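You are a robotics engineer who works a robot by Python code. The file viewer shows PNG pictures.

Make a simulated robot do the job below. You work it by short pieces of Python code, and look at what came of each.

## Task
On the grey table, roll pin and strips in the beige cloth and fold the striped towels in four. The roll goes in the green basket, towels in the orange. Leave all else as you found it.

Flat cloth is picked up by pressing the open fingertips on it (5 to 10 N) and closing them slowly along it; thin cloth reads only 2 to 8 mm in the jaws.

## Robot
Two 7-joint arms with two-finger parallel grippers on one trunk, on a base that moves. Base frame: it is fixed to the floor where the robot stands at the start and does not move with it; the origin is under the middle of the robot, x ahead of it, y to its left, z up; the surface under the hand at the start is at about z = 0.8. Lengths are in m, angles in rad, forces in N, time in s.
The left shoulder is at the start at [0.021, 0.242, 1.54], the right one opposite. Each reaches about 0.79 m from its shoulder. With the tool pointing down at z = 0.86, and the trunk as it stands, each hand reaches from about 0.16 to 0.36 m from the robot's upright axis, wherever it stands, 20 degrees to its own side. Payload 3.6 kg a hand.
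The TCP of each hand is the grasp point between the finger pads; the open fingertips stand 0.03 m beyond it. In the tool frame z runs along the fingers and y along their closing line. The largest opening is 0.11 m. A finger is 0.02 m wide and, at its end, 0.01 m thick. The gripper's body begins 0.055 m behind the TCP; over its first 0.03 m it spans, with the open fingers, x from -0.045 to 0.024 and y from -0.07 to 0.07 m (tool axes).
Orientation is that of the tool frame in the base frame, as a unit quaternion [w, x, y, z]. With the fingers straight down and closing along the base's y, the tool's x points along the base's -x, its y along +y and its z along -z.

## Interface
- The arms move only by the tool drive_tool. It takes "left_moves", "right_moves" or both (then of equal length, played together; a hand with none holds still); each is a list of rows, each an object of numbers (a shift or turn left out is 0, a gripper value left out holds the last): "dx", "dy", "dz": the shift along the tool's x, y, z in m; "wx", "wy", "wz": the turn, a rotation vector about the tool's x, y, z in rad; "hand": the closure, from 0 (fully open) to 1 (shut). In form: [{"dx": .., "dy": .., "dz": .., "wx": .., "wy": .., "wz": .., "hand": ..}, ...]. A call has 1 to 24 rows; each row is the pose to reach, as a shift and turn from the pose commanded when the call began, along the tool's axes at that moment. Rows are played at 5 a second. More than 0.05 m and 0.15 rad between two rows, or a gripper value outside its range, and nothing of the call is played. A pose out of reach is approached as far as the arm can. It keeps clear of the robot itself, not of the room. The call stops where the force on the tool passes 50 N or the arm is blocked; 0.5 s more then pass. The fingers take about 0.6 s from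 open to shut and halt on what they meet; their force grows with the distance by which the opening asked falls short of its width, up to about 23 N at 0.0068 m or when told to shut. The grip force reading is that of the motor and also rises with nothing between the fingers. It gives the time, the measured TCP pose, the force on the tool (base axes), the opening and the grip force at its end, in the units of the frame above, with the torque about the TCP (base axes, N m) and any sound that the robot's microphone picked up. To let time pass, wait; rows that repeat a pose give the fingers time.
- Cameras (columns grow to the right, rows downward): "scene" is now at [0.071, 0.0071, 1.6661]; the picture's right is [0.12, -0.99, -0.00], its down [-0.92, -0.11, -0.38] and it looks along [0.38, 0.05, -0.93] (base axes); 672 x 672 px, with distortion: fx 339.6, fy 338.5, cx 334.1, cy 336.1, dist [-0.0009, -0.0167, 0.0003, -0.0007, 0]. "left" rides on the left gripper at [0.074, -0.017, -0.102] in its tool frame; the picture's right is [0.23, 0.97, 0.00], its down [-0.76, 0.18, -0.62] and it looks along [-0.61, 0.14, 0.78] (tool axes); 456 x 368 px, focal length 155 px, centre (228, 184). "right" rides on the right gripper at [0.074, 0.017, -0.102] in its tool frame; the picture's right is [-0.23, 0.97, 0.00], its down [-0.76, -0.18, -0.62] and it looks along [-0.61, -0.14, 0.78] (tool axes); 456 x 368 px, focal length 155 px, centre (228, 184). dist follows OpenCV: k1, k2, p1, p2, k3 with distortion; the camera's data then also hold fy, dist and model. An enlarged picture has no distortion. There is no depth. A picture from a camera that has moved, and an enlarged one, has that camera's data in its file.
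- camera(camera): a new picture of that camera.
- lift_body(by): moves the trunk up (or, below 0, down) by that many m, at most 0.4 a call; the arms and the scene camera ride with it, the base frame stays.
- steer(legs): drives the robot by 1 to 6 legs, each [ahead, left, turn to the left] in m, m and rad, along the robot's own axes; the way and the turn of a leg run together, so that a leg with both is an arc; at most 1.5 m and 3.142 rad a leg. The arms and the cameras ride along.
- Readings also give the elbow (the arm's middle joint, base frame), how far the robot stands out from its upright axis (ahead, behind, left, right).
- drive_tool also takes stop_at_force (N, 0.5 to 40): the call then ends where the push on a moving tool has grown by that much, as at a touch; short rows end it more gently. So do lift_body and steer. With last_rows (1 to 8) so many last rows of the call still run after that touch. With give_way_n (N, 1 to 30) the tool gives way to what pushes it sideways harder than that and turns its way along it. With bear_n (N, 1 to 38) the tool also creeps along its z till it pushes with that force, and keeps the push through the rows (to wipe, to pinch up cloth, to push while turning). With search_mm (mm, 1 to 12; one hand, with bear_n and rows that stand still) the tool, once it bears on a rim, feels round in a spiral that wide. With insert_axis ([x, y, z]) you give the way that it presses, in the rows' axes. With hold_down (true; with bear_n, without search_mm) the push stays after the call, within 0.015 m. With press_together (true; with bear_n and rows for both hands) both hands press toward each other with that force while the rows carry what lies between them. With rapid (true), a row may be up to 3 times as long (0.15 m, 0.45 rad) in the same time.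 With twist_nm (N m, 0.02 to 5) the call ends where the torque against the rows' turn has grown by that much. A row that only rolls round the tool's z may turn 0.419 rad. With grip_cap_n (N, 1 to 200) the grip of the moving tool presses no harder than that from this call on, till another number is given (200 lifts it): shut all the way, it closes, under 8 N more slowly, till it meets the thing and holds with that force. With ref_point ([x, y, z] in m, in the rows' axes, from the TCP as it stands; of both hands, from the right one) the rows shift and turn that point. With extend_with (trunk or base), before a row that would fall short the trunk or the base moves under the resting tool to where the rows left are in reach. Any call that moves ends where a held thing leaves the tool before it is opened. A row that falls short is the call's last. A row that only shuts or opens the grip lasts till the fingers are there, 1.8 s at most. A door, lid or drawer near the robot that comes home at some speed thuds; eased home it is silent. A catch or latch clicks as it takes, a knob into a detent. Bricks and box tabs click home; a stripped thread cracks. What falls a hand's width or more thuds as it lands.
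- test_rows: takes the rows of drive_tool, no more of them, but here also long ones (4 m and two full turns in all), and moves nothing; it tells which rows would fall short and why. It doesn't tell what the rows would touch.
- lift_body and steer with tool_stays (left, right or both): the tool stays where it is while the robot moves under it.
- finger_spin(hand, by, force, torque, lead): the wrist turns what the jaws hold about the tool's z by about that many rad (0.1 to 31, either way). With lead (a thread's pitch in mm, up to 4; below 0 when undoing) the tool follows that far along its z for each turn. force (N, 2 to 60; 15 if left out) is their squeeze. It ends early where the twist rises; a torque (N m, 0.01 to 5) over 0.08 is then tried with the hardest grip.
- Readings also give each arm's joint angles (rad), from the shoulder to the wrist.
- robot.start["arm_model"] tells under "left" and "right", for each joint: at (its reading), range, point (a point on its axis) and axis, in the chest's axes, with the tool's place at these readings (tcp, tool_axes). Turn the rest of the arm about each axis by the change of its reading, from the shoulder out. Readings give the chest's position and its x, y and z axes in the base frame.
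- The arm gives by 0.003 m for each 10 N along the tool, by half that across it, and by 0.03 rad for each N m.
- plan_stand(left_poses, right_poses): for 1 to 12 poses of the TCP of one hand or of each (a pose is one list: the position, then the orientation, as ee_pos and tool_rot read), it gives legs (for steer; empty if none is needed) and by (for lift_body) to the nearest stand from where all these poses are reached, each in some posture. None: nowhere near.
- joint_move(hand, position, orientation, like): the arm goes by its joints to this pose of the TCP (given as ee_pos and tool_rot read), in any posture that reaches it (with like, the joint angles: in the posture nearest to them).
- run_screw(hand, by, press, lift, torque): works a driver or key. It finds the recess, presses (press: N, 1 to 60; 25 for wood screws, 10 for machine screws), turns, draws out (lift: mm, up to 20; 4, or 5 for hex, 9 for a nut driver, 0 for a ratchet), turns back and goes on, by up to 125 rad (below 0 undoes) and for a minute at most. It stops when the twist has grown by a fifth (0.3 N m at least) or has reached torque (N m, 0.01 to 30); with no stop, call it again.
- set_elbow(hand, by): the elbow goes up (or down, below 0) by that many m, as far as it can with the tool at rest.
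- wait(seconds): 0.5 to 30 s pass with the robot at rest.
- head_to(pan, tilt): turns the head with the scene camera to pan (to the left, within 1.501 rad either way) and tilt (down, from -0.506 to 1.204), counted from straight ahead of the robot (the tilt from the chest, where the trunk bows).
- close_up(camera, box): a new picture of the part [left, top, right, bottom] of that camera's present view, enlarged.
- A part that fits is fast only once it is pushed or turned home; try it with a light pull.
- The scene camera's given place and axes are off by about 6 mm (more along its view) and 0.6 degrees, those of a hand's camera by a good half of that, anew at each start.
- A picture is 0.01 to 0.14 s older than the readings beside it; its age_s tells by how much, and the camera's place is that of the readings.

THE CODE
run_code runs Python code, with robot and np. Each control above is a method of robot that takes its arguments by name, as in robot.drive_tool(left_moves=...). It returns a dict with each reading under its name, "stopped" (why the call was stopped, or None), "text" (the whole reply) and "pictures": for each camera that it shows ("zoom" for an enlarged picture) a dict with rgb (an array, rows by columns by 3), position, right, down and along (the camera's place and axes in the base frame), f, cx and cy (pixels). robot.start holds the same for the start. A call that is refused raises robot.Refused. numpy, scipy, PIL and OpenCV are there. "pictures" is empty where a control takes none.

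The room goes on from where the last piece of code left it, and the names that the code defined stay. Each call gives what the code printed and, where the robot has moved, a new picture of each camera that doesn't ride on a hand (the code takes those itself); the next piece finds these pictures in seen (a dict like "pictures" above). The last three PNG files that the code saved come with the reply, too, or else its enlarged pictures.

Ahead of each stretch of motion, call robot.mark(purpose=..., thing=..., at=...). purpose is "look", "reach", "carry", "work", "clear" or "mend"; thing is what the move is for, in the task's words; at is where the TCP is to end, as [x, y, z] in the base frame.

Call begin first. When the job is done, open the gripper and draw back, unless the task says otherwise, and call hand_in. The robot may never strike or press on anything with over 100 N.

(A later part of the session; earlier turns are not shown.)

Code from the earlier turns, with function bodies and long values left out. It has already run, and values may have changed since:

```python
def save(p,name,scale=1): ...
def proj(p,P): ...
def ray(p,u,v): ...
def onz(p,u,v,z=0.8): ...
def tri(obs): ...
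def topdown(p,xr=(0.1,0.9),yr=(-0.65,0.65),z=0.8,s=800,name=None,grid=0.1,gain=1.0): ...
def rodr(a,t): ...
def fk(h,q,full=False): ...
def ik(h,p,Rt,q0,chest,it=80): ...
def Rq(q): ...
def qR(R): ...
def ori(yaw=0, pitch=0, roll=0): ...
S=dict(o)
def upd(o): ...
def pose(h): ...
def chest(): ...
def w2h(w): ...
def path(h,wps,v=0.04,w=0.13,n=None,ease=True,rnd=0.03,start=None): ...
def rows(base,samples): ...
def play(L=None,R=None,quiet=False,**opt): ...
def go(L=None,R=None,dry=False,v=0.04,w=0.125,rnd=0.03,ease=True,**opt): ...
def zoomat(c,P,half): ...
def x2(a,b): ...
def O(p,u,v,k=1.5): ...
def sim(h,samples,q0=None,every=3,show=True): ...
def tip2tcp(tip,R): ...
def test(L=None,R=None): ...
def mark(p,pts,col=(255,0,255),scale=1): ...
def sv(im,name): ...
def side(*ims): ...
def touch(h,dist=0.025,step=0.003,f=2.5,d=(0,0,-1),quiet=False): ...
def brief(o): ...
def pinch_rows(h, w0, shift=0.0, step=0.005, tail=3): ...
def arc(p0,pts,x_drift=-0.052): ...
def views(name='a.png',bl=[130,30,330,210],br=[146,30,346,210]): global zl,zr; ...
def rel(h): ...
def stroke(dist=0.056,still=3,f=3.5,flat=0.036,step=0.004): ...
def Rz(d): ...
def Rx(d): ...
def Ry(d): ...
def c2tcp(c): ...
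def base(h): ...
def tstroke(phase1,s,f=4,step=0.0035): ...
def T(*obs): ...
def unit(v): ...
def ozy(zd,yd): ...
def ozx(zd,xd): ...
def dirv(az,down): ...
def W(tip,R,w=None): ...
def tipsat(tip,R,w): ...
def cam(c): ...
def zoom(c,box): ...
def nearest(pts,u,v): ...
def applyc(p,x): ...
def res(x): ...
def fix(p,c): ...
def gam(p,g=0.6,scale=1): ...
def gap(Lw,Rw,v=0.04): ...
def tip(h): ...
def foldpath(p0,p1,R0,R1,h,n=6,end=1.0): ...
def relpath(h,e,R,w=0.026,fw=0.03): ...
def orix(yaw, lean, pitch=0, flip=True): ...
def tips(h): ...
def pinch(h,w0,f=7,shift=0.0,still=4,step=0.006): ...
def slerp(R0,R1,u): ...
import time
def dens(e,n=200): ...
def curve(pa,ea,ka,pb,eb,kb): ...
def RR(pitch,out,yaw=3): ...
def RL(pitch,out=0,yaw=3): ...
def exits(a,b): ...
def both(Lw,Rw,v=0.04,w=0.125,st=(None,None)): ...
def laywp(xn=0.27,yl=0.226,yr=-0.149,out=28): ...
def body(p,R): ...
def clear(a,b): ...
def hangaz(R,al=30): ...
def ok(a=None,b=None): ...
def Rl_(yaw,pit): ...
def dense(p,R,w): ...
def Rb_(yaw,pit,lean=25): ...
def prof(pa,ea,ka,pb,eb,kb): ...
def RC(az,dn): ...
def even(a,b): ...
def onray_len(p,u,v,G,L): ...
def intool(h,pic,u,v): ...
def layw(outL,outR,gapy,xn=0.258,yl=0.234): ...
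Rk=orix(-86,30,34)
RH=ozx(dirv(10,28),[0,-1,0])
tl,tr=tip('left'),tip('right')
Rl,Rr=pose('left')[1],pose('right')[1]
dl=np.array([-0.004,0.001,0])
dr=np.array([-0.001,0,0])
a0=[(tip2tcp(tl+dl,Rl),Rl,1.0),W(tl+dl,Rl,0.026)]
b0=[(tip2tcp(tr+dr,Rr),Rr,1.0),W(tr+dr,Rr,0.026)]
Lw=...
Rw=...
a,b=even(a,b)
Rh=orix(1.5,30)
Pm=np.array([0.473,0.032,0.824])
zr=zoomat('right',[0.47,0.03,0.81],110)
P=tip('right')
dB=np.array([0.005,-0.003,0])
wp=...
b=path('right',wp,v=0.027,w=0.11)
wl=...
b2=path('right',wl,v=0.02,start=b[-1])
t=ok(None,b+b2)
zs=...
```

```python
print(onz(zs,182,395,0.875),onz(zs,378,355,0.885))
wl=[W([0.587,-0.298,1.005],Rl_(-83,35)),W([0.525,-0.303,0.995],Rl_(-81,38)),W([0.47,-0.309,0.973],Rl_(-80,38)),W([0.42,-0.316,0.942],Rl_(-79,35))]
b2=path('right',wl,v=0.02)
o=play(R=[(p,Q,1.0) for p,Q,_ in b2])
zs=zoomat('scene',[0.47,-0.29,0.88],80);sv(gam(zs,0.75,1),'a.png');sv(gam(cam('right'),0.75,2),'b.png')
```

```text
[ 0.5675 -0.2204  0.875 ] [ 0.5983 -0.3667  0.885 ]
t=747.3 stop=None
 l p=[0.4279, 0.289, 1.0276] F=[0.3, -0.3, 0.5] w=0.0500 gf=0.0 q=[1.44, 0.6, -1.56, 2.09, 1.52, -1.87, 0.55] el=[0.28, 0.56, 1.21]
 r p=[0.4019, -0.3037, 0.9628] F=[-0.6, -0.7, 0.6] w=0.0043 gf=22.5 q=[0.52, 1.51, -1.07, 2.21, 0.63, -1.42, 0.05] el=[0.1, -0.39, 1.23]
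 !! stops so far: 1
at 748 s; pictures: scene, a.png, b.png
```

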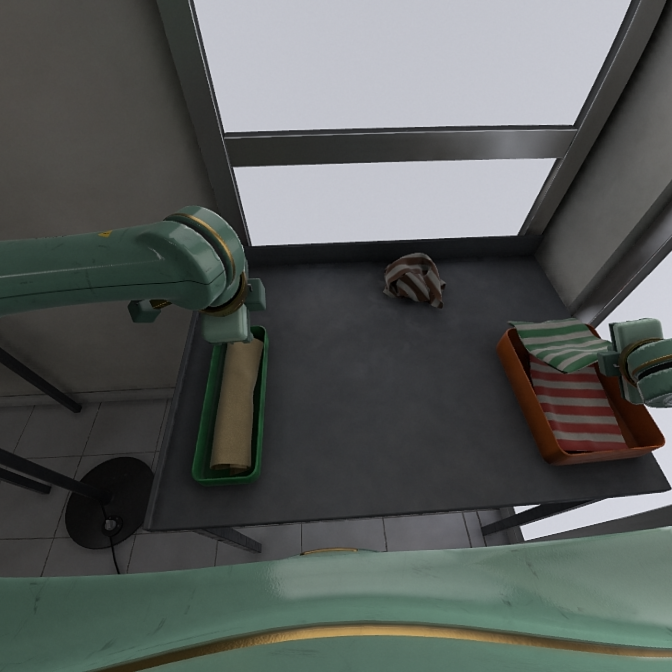

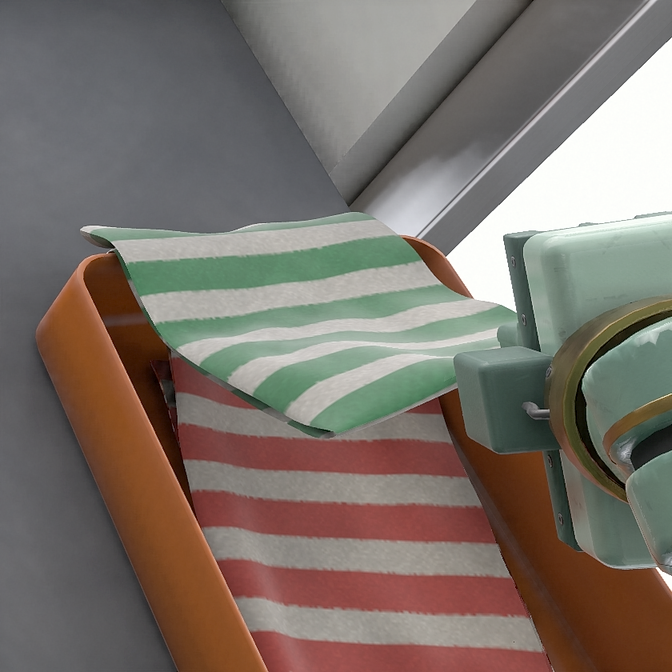

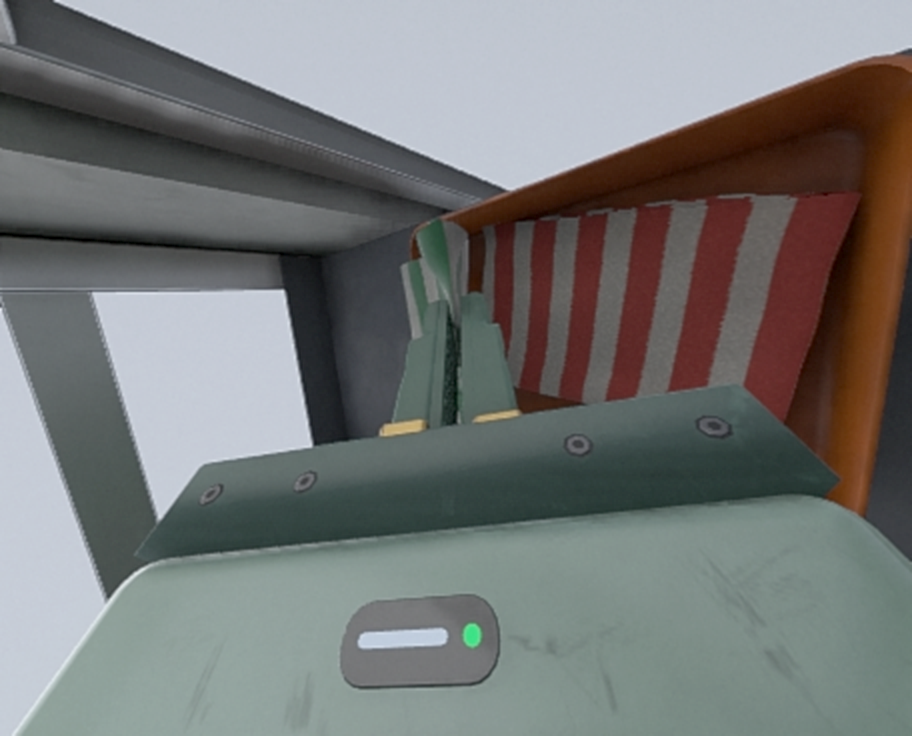

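```python
wl3=[W([0.381,-0.324,0.908],Rl_(-80,31)),W([0.353,-0.33,0.87],Rl_(-80,27)),W([0.339,-0.333,0.843],Rl_(-80,25))]
b=path('right',wl3,v=0.018);t=ok(None,b);print(t)
if 'every row' in t:
    o=play(R=[(p,Q,1.0) for p,Q,_ in b])
    zs=zoomat('scene',[0.42,-0.30,0.83],78);sv(gam(zs,0.75,1),'a.png');r=cam('right');sv(gam(r,0.75,2),'b.png')
```

```text
every row is in reach
t=750.3 stop=None
 l p=[0.428, 0.2891, 1.0275] F=[0.5, -0.4, 0.5] w=0.0500 gf=0.1 q=[1.44, 0.6, -1.56, 2.09, 1.52, -1.87, 0.55] el=[0.28, 0.56, 1.21]
 r p=[0.3257, -0.3191, 0.8662] F=[-0.4, -0.5, 0.7] w=0.0043 gf=22.9 q=[0.35, 1.46, -1.2, 2.11, 0.49, -1.37, 0.13] el=[0.1, -0.39, 1.21]
 !! stops so far: 1
at 750 s; pictures: scene, a.png, b.png
```

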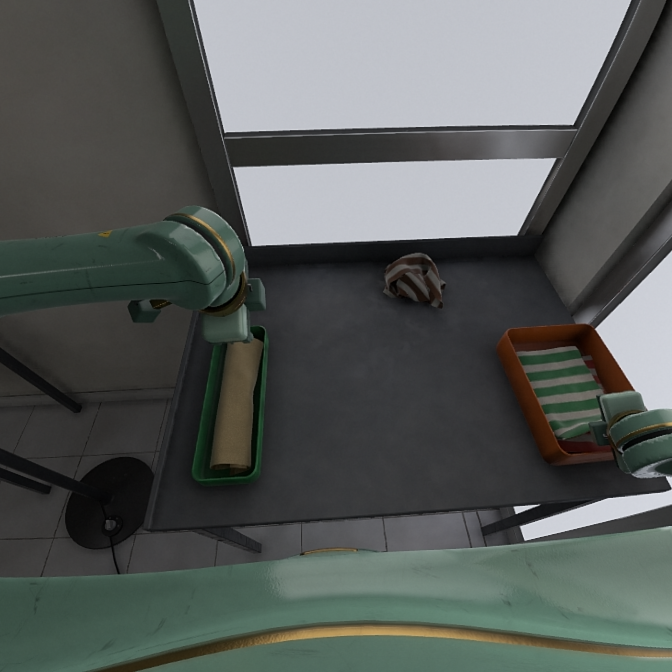

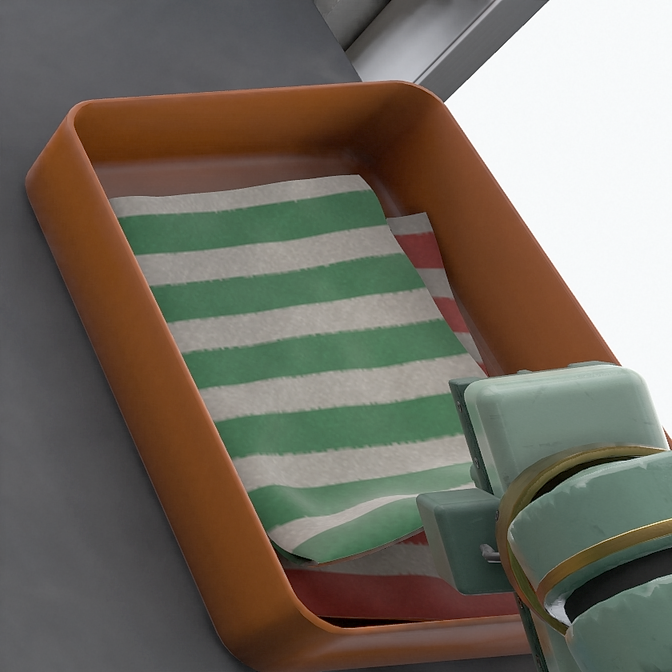

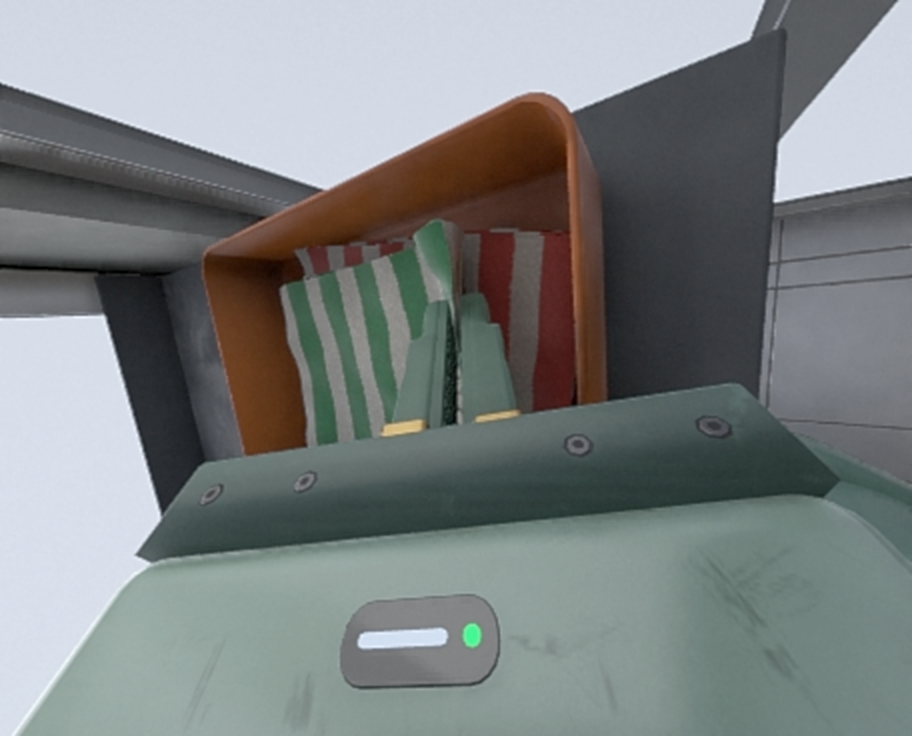

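```python
P=tip('right')+[0,0,-0.002];R1=Rl_(-80,29)
s1=[(tip2tcp(P,R1),R1,1.0),W(P,R1,0.018),W(P,R1,0.018)]
Rv=orix(0,42)
s2=path('right',[W(P+[-0.014,0.012,0.03],R1,0.018),W([0.36,-0.29,0.925],Rl_(-78,24),0.02),W([0.49,-0.15,0.95],slerp(Rl_(-78,24),Rv,0.6),0.035),W([0.60,-0.02,0.92],Rv,0.04)],v=0.035,w=0.14,rnd=0.01,start=s1[-1])
t=ok(None,s1+s2);print(t);q,e=sim('right',s1+s2,every=4)
if 'every row' in t:
    zb=zoomat('scene',[0.67,-0.02,0.83],42)
    o=play(R=s1,quiet=True)
    robot.mark(purpose="mend",thing="brown striped towel",at=[0.62,-0.02,0.88])
    o=play(R=s2)
    zs=zoomat('scene',[0.41,-0.30,0.83],78);sv(gam(zs,0.75,1),'a.png')
    zr=zoomat('right',[0.665,-0.02,0.83],85);sv(gam(zr,0.7,2),'b.png');sv(gam(zb,0.7,1),'c.png')
```

```text
every row is in reach
r 0 [ 0.324 -0.319  0.863] el [ 0.1  -0.39  1.21] q [ 0.32  1.45 -1.22  2.1   0.38 -1.35  0.22] err 0.0000
r 4 [ 0.317 -0.302  0.903] el [ 0.09 -0.4   1.23] q [ 0.34  1.53 -1.19  2.26  0.49 -1.46  0.22] err 0.0000
r 8 [ 0.391 -0.229  0.957] el [ 0.13 -0.38  1.19] q [ 0.55  1.34 -1.05  2.31  0.81 -1.72 -0.26] err 0.0000
r 12 [ 0.471 -0.143  0.971] el [ 0.19 -0.34  1.14] q [ 0.75  1.08 -1.09  2.17  0.8  -1.67 -0.88] err 0.0000
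r 16 [ 0.556 -0.047  0.949] el [ 0.26 -0.27  1.11] q [ 0.93  0.76 -1.2   1.81  0.77 -1.45 -1.43] err 0.0000
r 18 [ 0.58  -0.02   0.942] el [ 0.28 -0.25  1.11] q [ 0.99  0.68 -1.24  1.68  0.78 -1.36 -1.6 ] err 0.0000
t=755.3 stop=None
 l p=[0.4281, 0.2892, 1.0274] F=[0.5, -0.2, 0.4] w=0.0500 gf=0.1 q=[1.43, 0.6, -1.56, 2.09, 1.52, -1.87, 0.55] el=[0.28, 0.56, 1.21]
 r p=[0.5796, -0.02, 0.9429] F=[-1.1, -0.8, 0.7] w=0.0381 gf=0.0 q=[1.0, 0.68, -1.26, 1.68, 0.79, -1.36, -1.58] el=[0.28, -0.25, 1.12]
 !! stops so far: 1
at 755 s; pictures: scene, a.png, b.png, c.png
```

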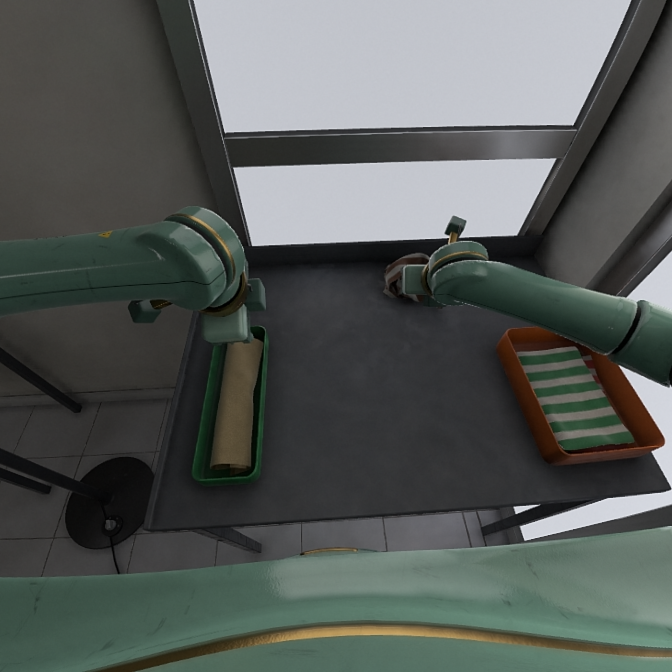

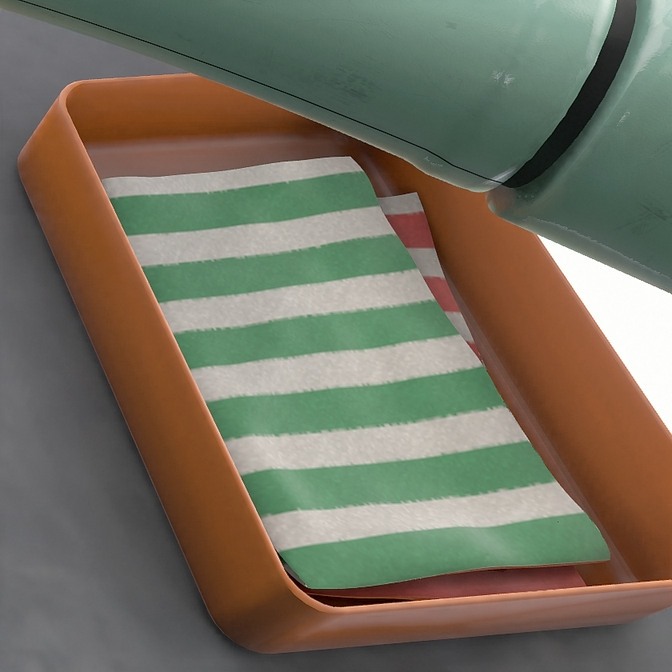

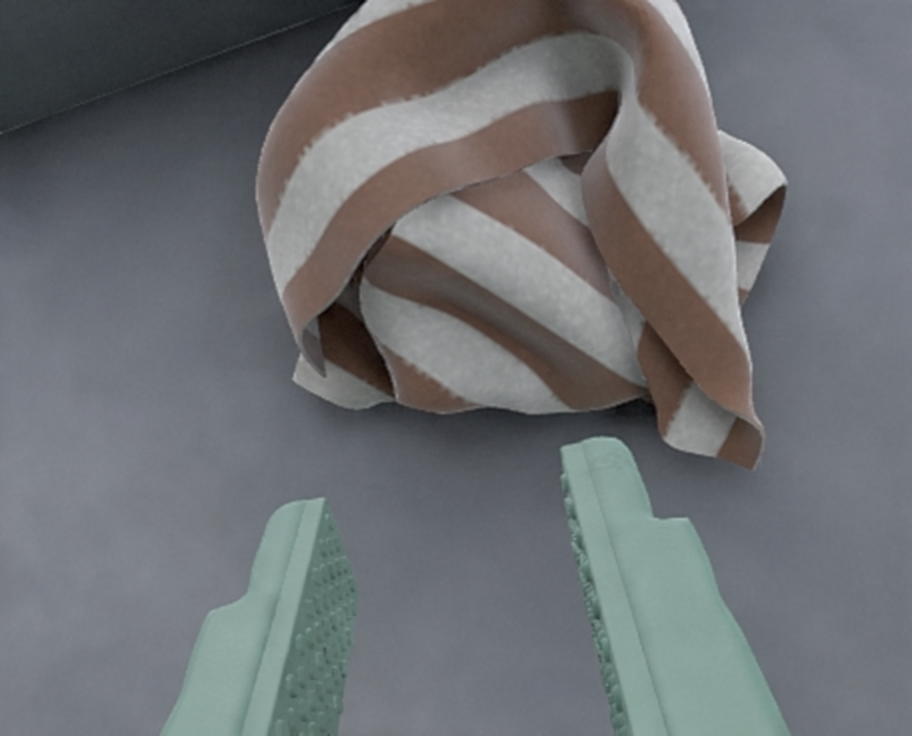

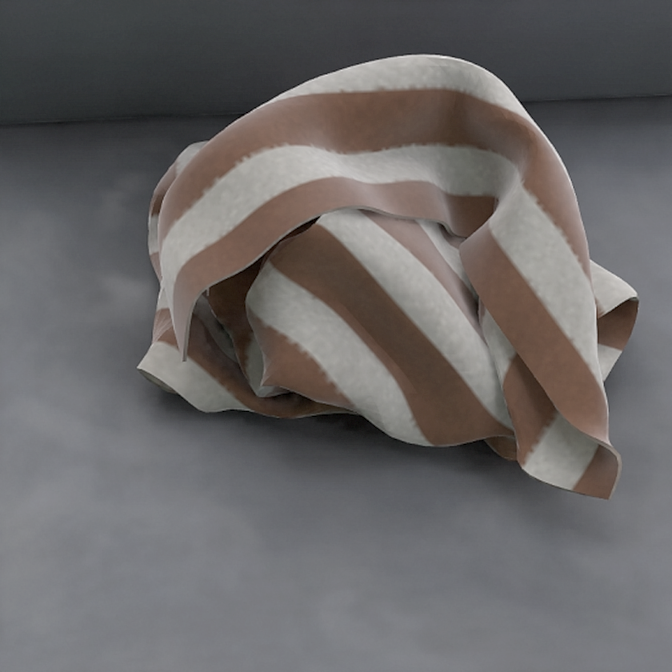

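```python
print('left corner');Ct=T((zb,184,361,1),(zr,324,377,2))
print('b1 long');T((zb,175,285,1),(zr,283,292,2))
print('b2 long');T((zb,160,240,1),(zr,267,232,2))
print('short edge');curve(zb,[(190,325),(200,293),(240,268),(290,232),(350,208),(430,221)],1,zr,np.array([(324,377),(317,318),(345,285),(375,245),(410,208),(480,180),(560,155),(590,152)]),2)
print('right corner');T((zb,611,498,1),(zr,755,470,2));T((zb,618,455,1),(zr,763,430,2));T((zb,520,470,1),(zr,665,440,2))
print('inner');T((zb,264,388,1),(zr,396,402,2));T((zb,137,368,1),(zr,293,378,2));T((zb,266,260,1),(zr,363,275,2))
print('right ridge');T((zb,478,283,1),(zr,590,230,2));T((zb,590,285,1),(zr,735,270,2))
```

```text
left corner
[0.6787 0.0226 0.8115] [0.0017 0.0017]
b1 long
[0.6999 0.0263 0.8252] [0.0039 0.0039]
b2 long
[0.7206 0.0287 0.8239] [0.0039 0.0039]
short edge
[0.681 0.021 0.822] 0.0001 10
[0.72  0.011 0.797] 0.0 60
[ 0.731 -0.003  0.798] 0.0 86
[ 0.715 -0.012  0.828] 0.0 97
[ 0.707 -0.026  0.847] 0.0001 120
[ 0.721 -0.056  0.827] 0.0 174
right corner
[ 0.6206 -0.0982  0.8156] [0.0019 0.0019]
[ 0.6295 -0.0999  0.8242] [0.0023 0.0023]
[ 0.6375 -0.0763  0.8078] [0.0017 0.0017]
inner
[0.6641 0.0004 0.8152] [0.0014 0.0014]
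[0.685  0.0352 0.802 ] [0.002 0.002]
[0.6936 0.0002 0.8389] [0.0011 0.0011]
right ridge
[ 0.6977 -0.0665  0.8254] [0.0009 0.0009]
[ 0.6604 -0.0894  0.8612] [0.004 0.004]
at 755 s; pictures: none, as the robot has not moved
```

```python
zr1=zr
Rv=orix(0,34)
b=path('right',[W([0.618,-0.088,0.862],Rv,0.046)],v=0.025);t=ok(None,b);print(t)
if 'every row' in t:
    o=play(R=b)
    zr=zoomat('right',[0.645,-0.085,0.82],75);sv(mark(zr,tipsat([0.637,-0.089,0.812],Rv,0.046),scale=2),'b.png')
```

```text
every row is in reach
t=756.7 stop=None
 l p=[0.4282, 0.2891, 1.0274] F=[0.4, 0.0, 0.3] w=0.0500 gf=0.1 q=[1.43, 0.6, -1.56, 2.09, 1.52, -1.87, 0.55] el=[0.28, 0.56, 1.21]
 r p=[0.6019, -0.0883, 0.8867] F=[-1.1, -0.5, 0.5] w=0.0451 gf=0.1 q=[1.01, 0.72, -1.29, 1.41, 0.93, -1.1, -1.89] el=[0.27, -0.26, 1.12]
 !! stops so far: 1
at 757 s; pictures: scene, b.png
```

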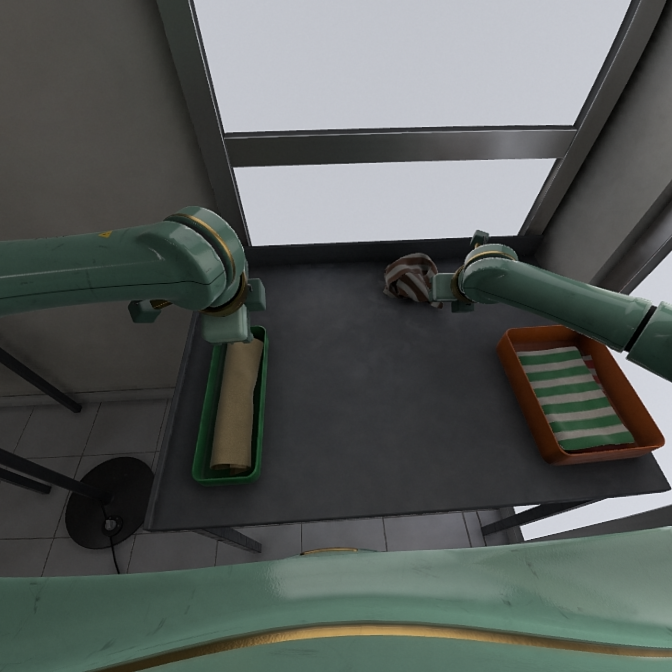

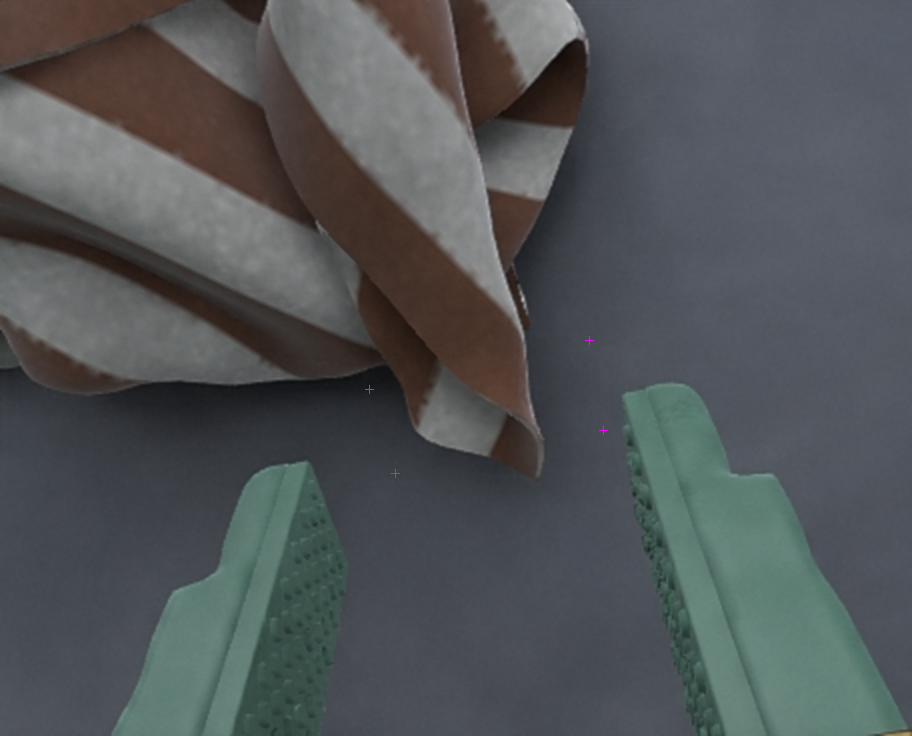

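```python
T((zr1,755,470,2),(zr,539,478,2));T((zr1,763,430,2),(zr,541,438,2));T((zr1,665,440,2),(zr,417,430,2));T((zr1,718,457,2),(zr,490,456,2));T((zr1,746,350,2),(zr,522,325,2));T((zr1,645,390,2),(zr,385,363,2));T((zr1,612,270,2),(zr,318,225,2))
```

```text
[ 0.6192 -0.0978  0.8233] [0.0007 0.0007]
[ 0.6262 -0.0995  0.8344] [0.0002 0.0002]
[ 0.6335 -0.0753  0.8223] [0.0007 0.0007]
[ 0.6255 -0.0889  0.8219] [0.0008 0.0008]
[ 0.6478 -0.0995  0.8351] [0.0011 0.0011]
[ 0.6473 -0.0721  0.8267] [0.0002 0.0002]
[ 0.6713 -0.0674  0.8465] [0.0028 0.0028]
at 757 s; pictures: none, as the robot has not moved
```

```python
Pg=np.array([0.637,-0.091,0.8185])
sm=path('right',[W(Pg,Rv,0.04)],v=0.018)+[W(Pg+[0,-0.002,0],Rv,0.028),W(Pg+[0,-0.003,0],Rv,0.016),(tip2tcp(Pg+[0,-0.003,0],Rv),Rv,1.0)]
t=ok(None,sm);print(t)
if 'every row' in t:
    o=play(R=sm,grip_cap_n=200)
    zr=zoomat('right',[0.645,-0.085,0.82],75);sv(gam(zr,0.7,2),'b.png')
```

```text
every row is in reach
t=758.8 stop=None
 l p=[0.4281, 0.2892, 1.0274] F=[0.5, 0.0, 0.3] w=0.0500 gf=0.2 q=[1.43, 0.6, -1.56, 2.09, 1.52, -1.87, 0.55] el=[0.28, 0.56, 1.21]
 r p=[0.6195, -0.0942, 0.8436] F=[-1.0, -0.6, 0.5] w=0.0019 gf=22.6 q=[0.99, 0.62, -1.31, 1.18, 0.89, -0.94, -2.0] el=[0.28, -0.23, 1.11]
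 !! stops so far: 1
at 759 s; pictures: scene, b.png
```

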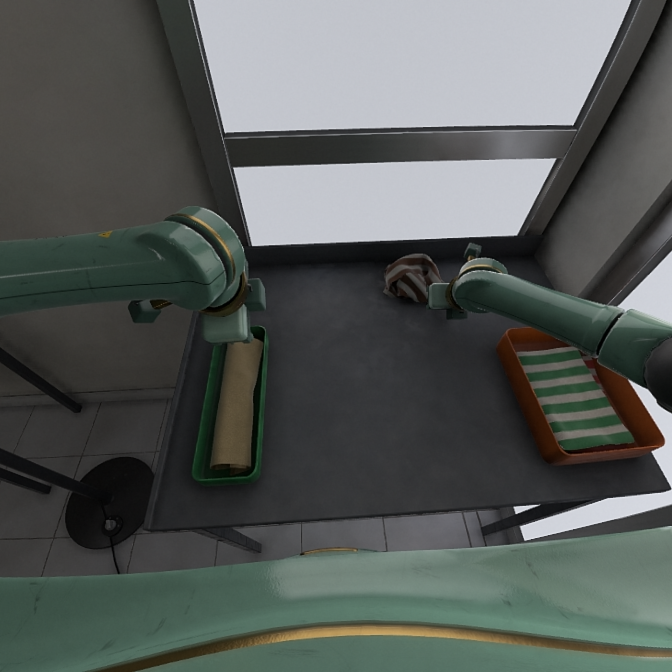

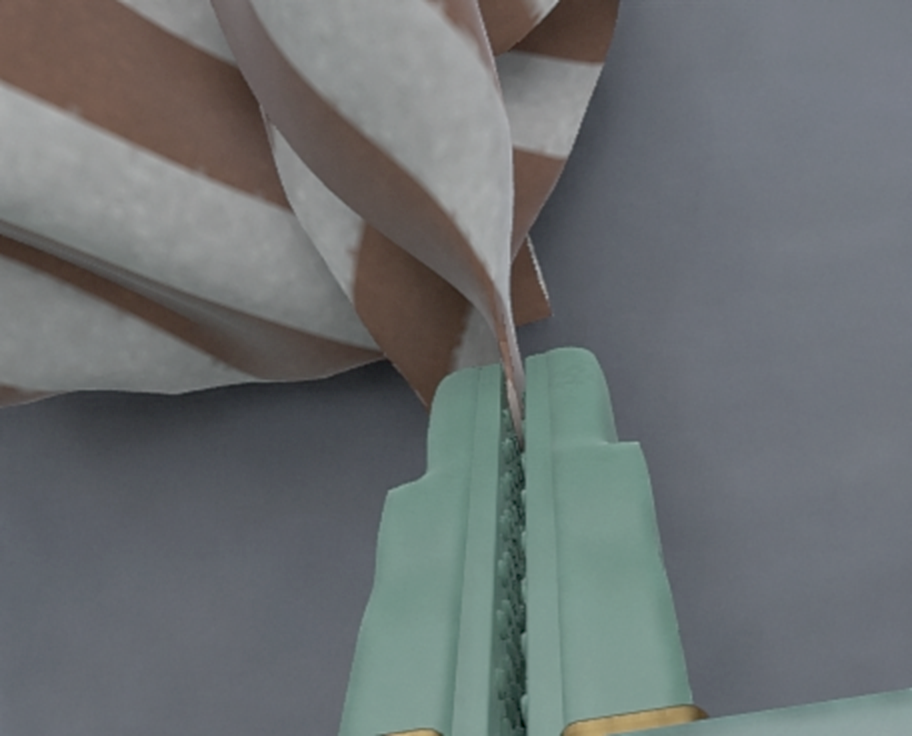

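```python
P=tip('right');R2=Rz(36)@RH
wp=[W(P+[0,0.003,0.05],Rv),W([0.655,-0.05,1.05],slerp(Rv,R2,0.35)),W([0.635,0.0,1.28],slerp(Rv,R2,0.85)),W([0.595,0.075,1.33],R2)]
b=path('right',wp,v=0.036)
Lw=[W([0.465,0.28,0.985],slerp(pose('left')[1],RC(-72,10),0.6),0.04),W([0.48,0.245,0.965],RC(-72,10),0.035)]
a=path('left',Lw,v=0.03,w=0.12,n=len(b))
t=ok(a,b);print(t,len(b));sim('right',b,every=5);sim('left',a,every=9)
if 'every row' in t:
    robot.mark(purpose="mend",thing="brown striped towel",at=[float(v) for v in b[-1][0]])
    o=play(a,[(p,Q,1.0) for p,Q,_ in b]);o=robot.wait(seconds=2.5);upd(o)
    l=cam('left');sv(gam(l,0.7,2),'a.png')
    zs=zoomat('scene',[0.56,0.10,1.0],110);sv(gam(zs,0.7,1),'b.png')
```

```text
every row is in reach 18
r 0 [ 0.62  -0.093  0.862] el [ 0.28 -0.24  1.11] q [ 1.01  0.65 -1.3   1.24  0.92 -0.99 -1.98] err 0.0000
r 5 [ 0.634 -0.067  1.025] el [ 0.29 -0.27  1.17] q [ 1.2   0.76 -1.15  1.46  1.36 -1.24 -1.85] err 0.0000
r 10 [ 0.627 -0.036  1.193] el [ 0.3  -0.28  1.22] q [ 1.4   0.8  -1.    1.53  1.73 -1.36 -1.54] err 0.0000
r 15 [0.592 0.029 1.327] el [ 0.31 -0.27  1.27] q [ 1.58  0.75 -0.94  1.65  1.78 -1.32 -1.05] err 0.0000
r 17 [0.577 0.056 1.344] el [ 0.32 -0.26  1.27] q [ 1.61  0.72 -0.95  1.7   1.73 -1.3  -0.89] err 0.0003
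l 0 [0.43  0.29  1.026] el [0.27 0.57 1.2 ] q [ 1.41  0.62 -1.53  2.09  1.49 -1.81  0.5 ] err 0.0000
l 9 [0.453 0.299 1.004] el [0.19 0.63 1.15] q [ 1.02  0.9  -1.23  1.93  1.58 -0.82 -0.35] err 0.0000
l 17 [0.471 0.273 0.97 ] el [0.16 0.58 1.05] q [ 0.62  0.66 -0.86  1.52  2.47 -0.83 -1.32] err 0.0000
t=762.9 stop=None
 l p=[0.4715, 0.2735, 0.9703] F=[0.4, -0.4, 0.3] w=0.0351 gf=0.0 q=[0.6, 0.65, -0.83, 1.52, 2.45, -0.86, -1.3] el=[0.16, 0.58, 1.05]
 r p=[0.5758, 0.0574, 1.344] F=[-1.6, -2.1, -0.1] w=0.0019 gf=23.3 q=[1.61, 0.72, -0.95, 1.7, 1.74, -1.3, -0.89] el=[0.32, -0.26, 1.27]
 !! stops so far: 1
at 766 s; pictures: scene, a.png, b.png
```

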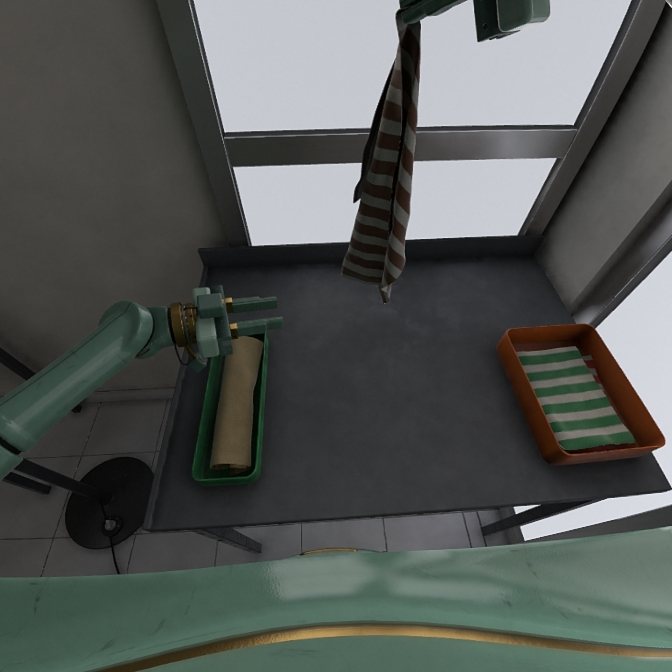

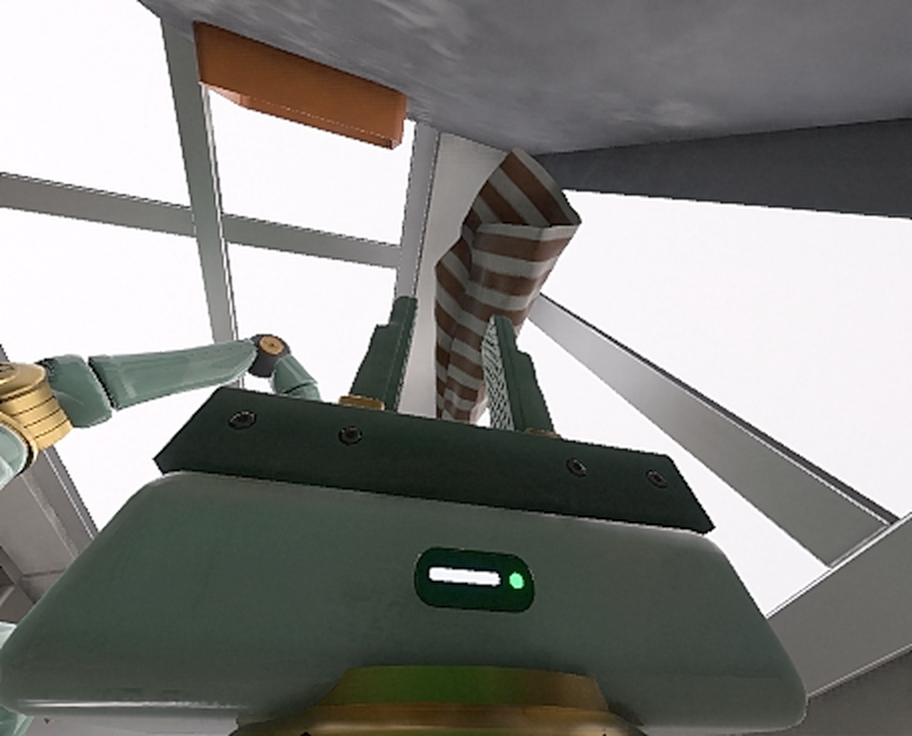

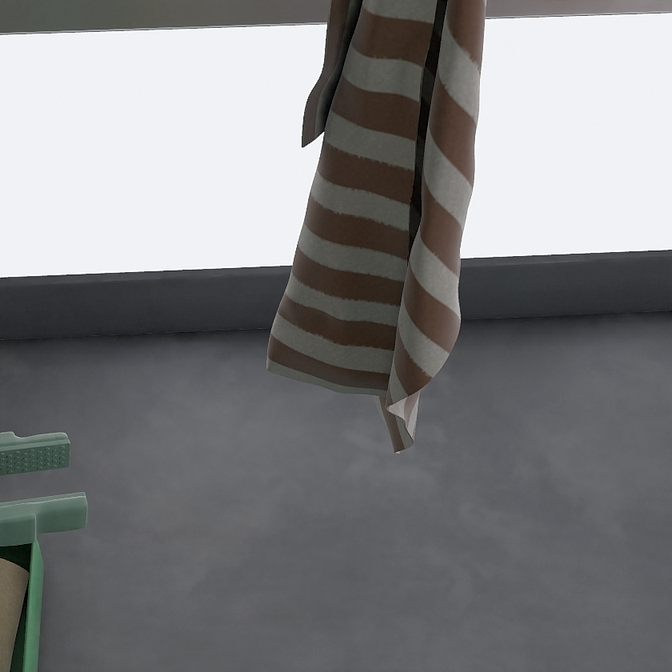

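```python
zs=zoomat('scene',[0.60,0.085,0.93],45);zl=zoom('left',[200,65,310,160])
sv(gam(zs,0.55,1),'a.png');sv(gam(zl,0.55,2),'b.png');sv(gam(cam('right'),0.6,2),'c.png')
```

```text
at 768 s; pictures: a.png, b.png, c.png
```

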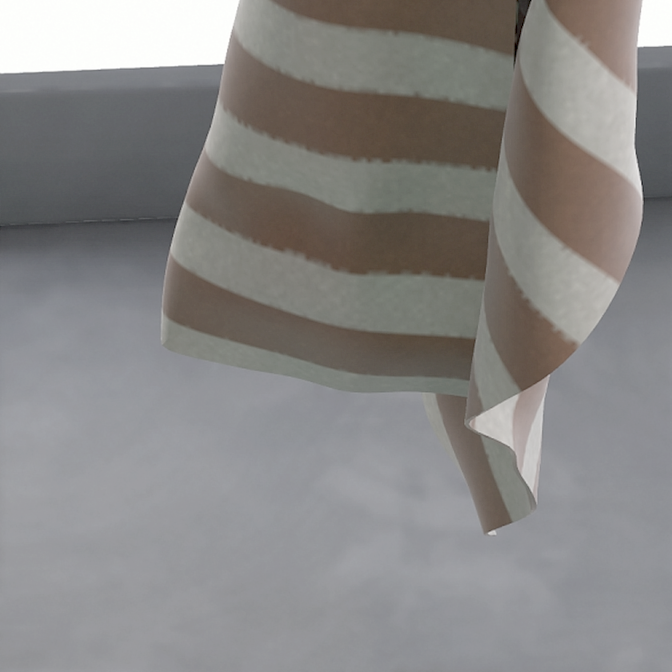

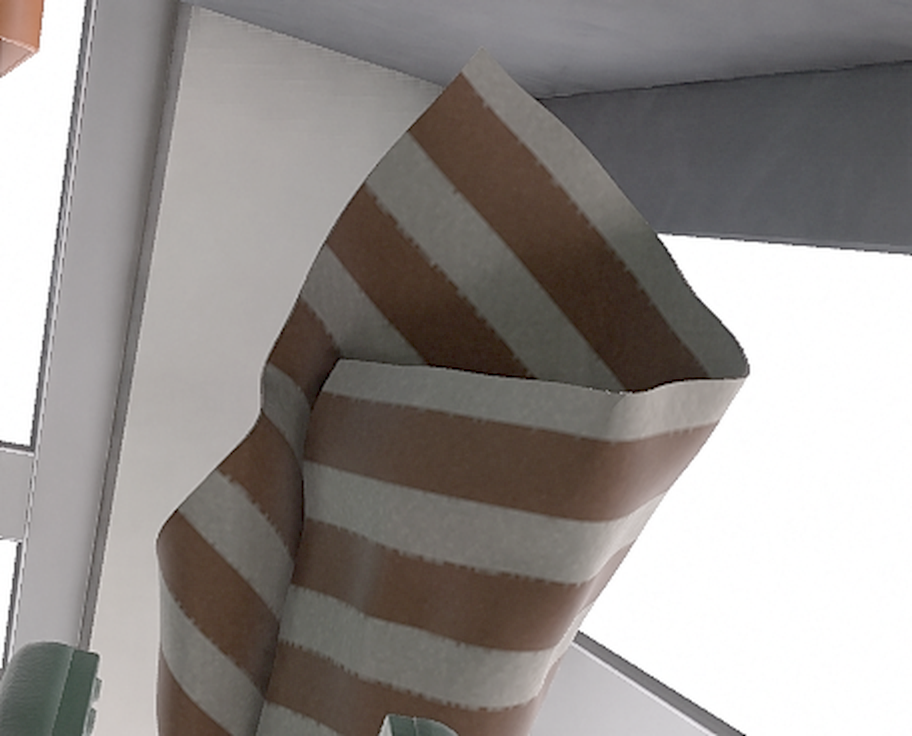

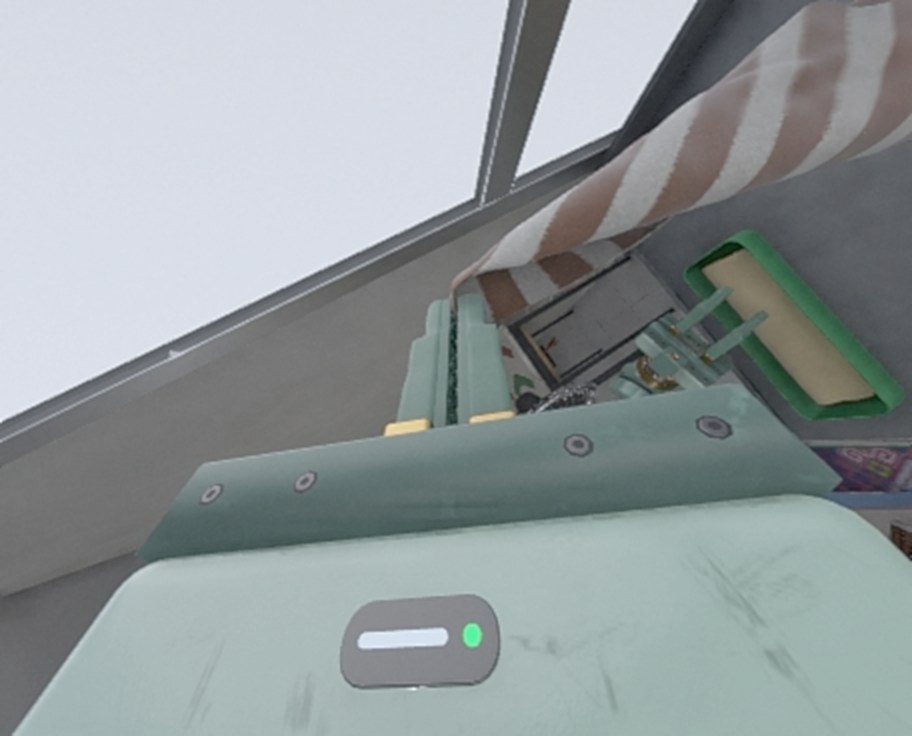

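```python
import inspect
print(tip('left'), tip('right'))
```

```text
[0.4805 0.2454 0.9651] [0.5944 0.0761 1.3297]
at 768 s; pictures: none, as the robot has not moved
```

```python
ps=cam('scene');pl=cam('left');pr=cam('right')
zs=zoom('scene',[230,100,500,370])
sv(side(gam(ps,0.8),gam(zs,0.8)),'a.png');sv(side(gam(pl,0.7,2),gam(pr,0.7,2)),'b.png')
print(zs['rgb'].shape,S['head pan and tilt'] if 'head pan and tilt' in S else [k for k in S])
print(pose('left'),pose('right'),pl['position'],pl['along'],pr['position'],pr['along'],ps['position'],ps['along'])
```

```text
(672, 672, 3) ['stopped', 'text', 'clock', 'left_ee_pos', 'left_tool_rot', 'left_wrist_force', 'left_moment', 'left_grip_width', 'left_finger_force', 'left_joint angles', 'left_elbow', 'left hand out of reach, approached as far as the arm can', 'right_ee_pos', 'right_tool_rot', 'right_wrist_force', 'right_moment', 'right_grip_width', 'right_finger_force', 'right_joint angles', 'right_elbow', 'trunk travel left (down, up)', 'robot x, y, heading', 'stands out', 'chest position', 'chest axes', 'head pan, tilt', 'pictures', "left joints allow a turn about the tool's z of", "right joints allow a turn about the tool's z of", 'stopped in row 5 (right hand)', 'stopped in row 7 (left hand)', 'left_mean force', 'right_mean force', 'stopped in row 6 (right hand)', 'stopped in row 6 (left hand)', 'stopped in row 7 (right hand)', 'stopped in row 5 (left hand)', 'right hand out of reach, approached as far as the arm can', 'the right forearm leant on something, up to 18 N', 'stops so far', 'stopped in row 3 (right hand)', 'stopped in row 8 (right hand)', 'stopped in row 9 (right hand)']
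(array([0.4714, 0.2735, 0.9703]), array([[-0.049 ,  0.952 ,  0.3021],
       [ 0.1647,  0.306 , -0.9377],
       [-0.9851,  0.0038, -0.1718]])) (array([0.5761, 0.057 , 1.3439]), array([[ 0.6928, -0.3843,  0.6102],
       [-0.7175, -0.2832,  0.6364],
       [-0.0718, -0.8787, -0.4719]])) [0.4222 0.3767 0.9143] [ 0.4004 -0.7902  0.4639] [ 0.5561 -0.0651  1.374 ] [ 0.1118  0.9732 -0.201 ] [0.1127 0.1548 1.4096] [ 0.5834 -0.0038 -0.8122]
at 768 s; pictures: a.png, b.png
```

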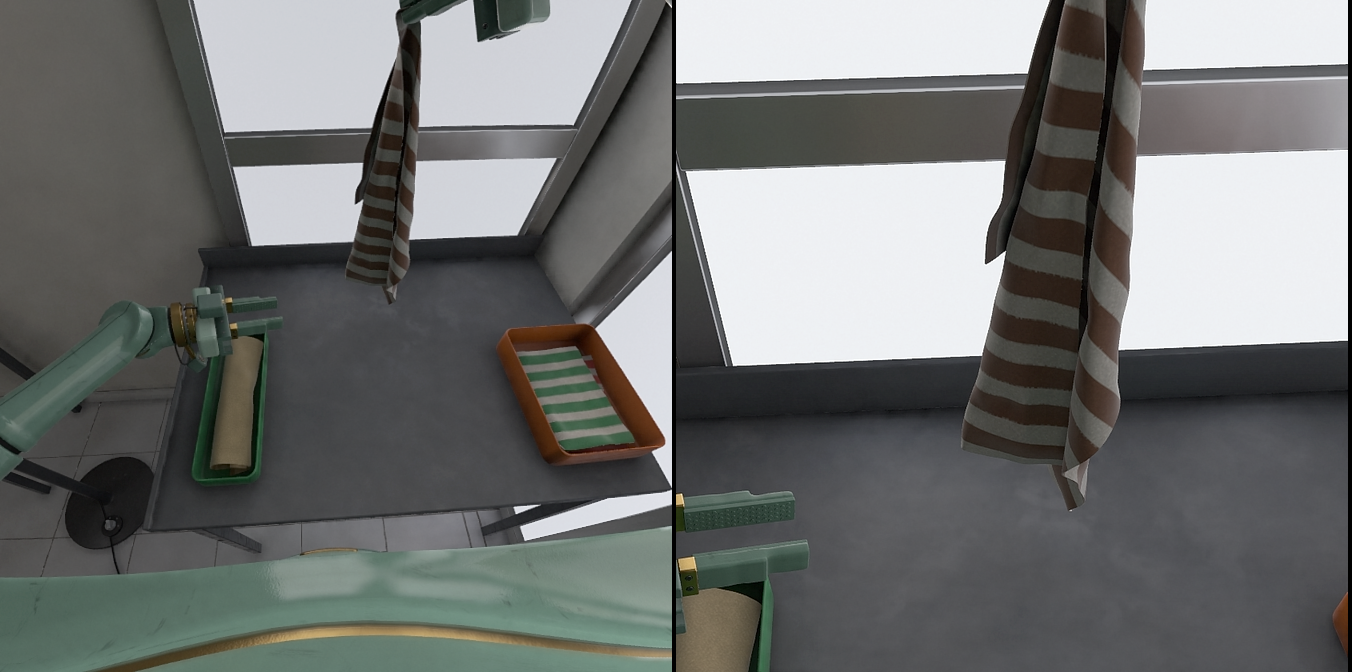

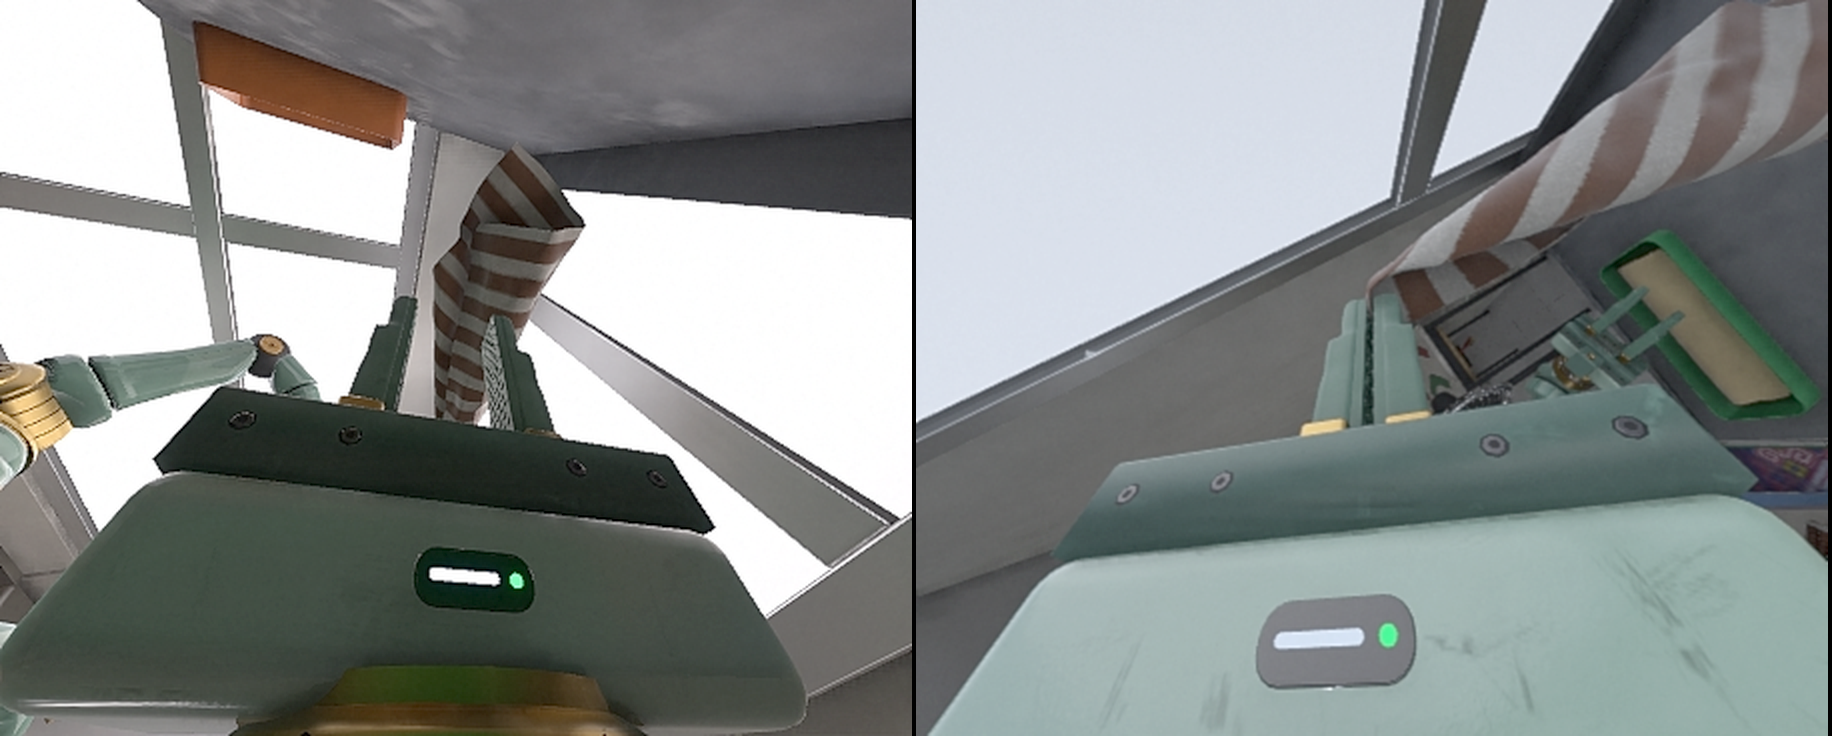

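```python
zs=zoom('scene',[325,215,435,325]);zl=zoom('left',[200,60,310,149])
sv(gam(zs,0.6,1.5),'a.png');sv(gam(zl,0.55,2),'b.png');print(zs['rgb'].shape,zl['rgb'].shape)
```

```text
(672, 672, 3) (368, 456, 3)
at 768 s; pictures: a.png, b.png
```

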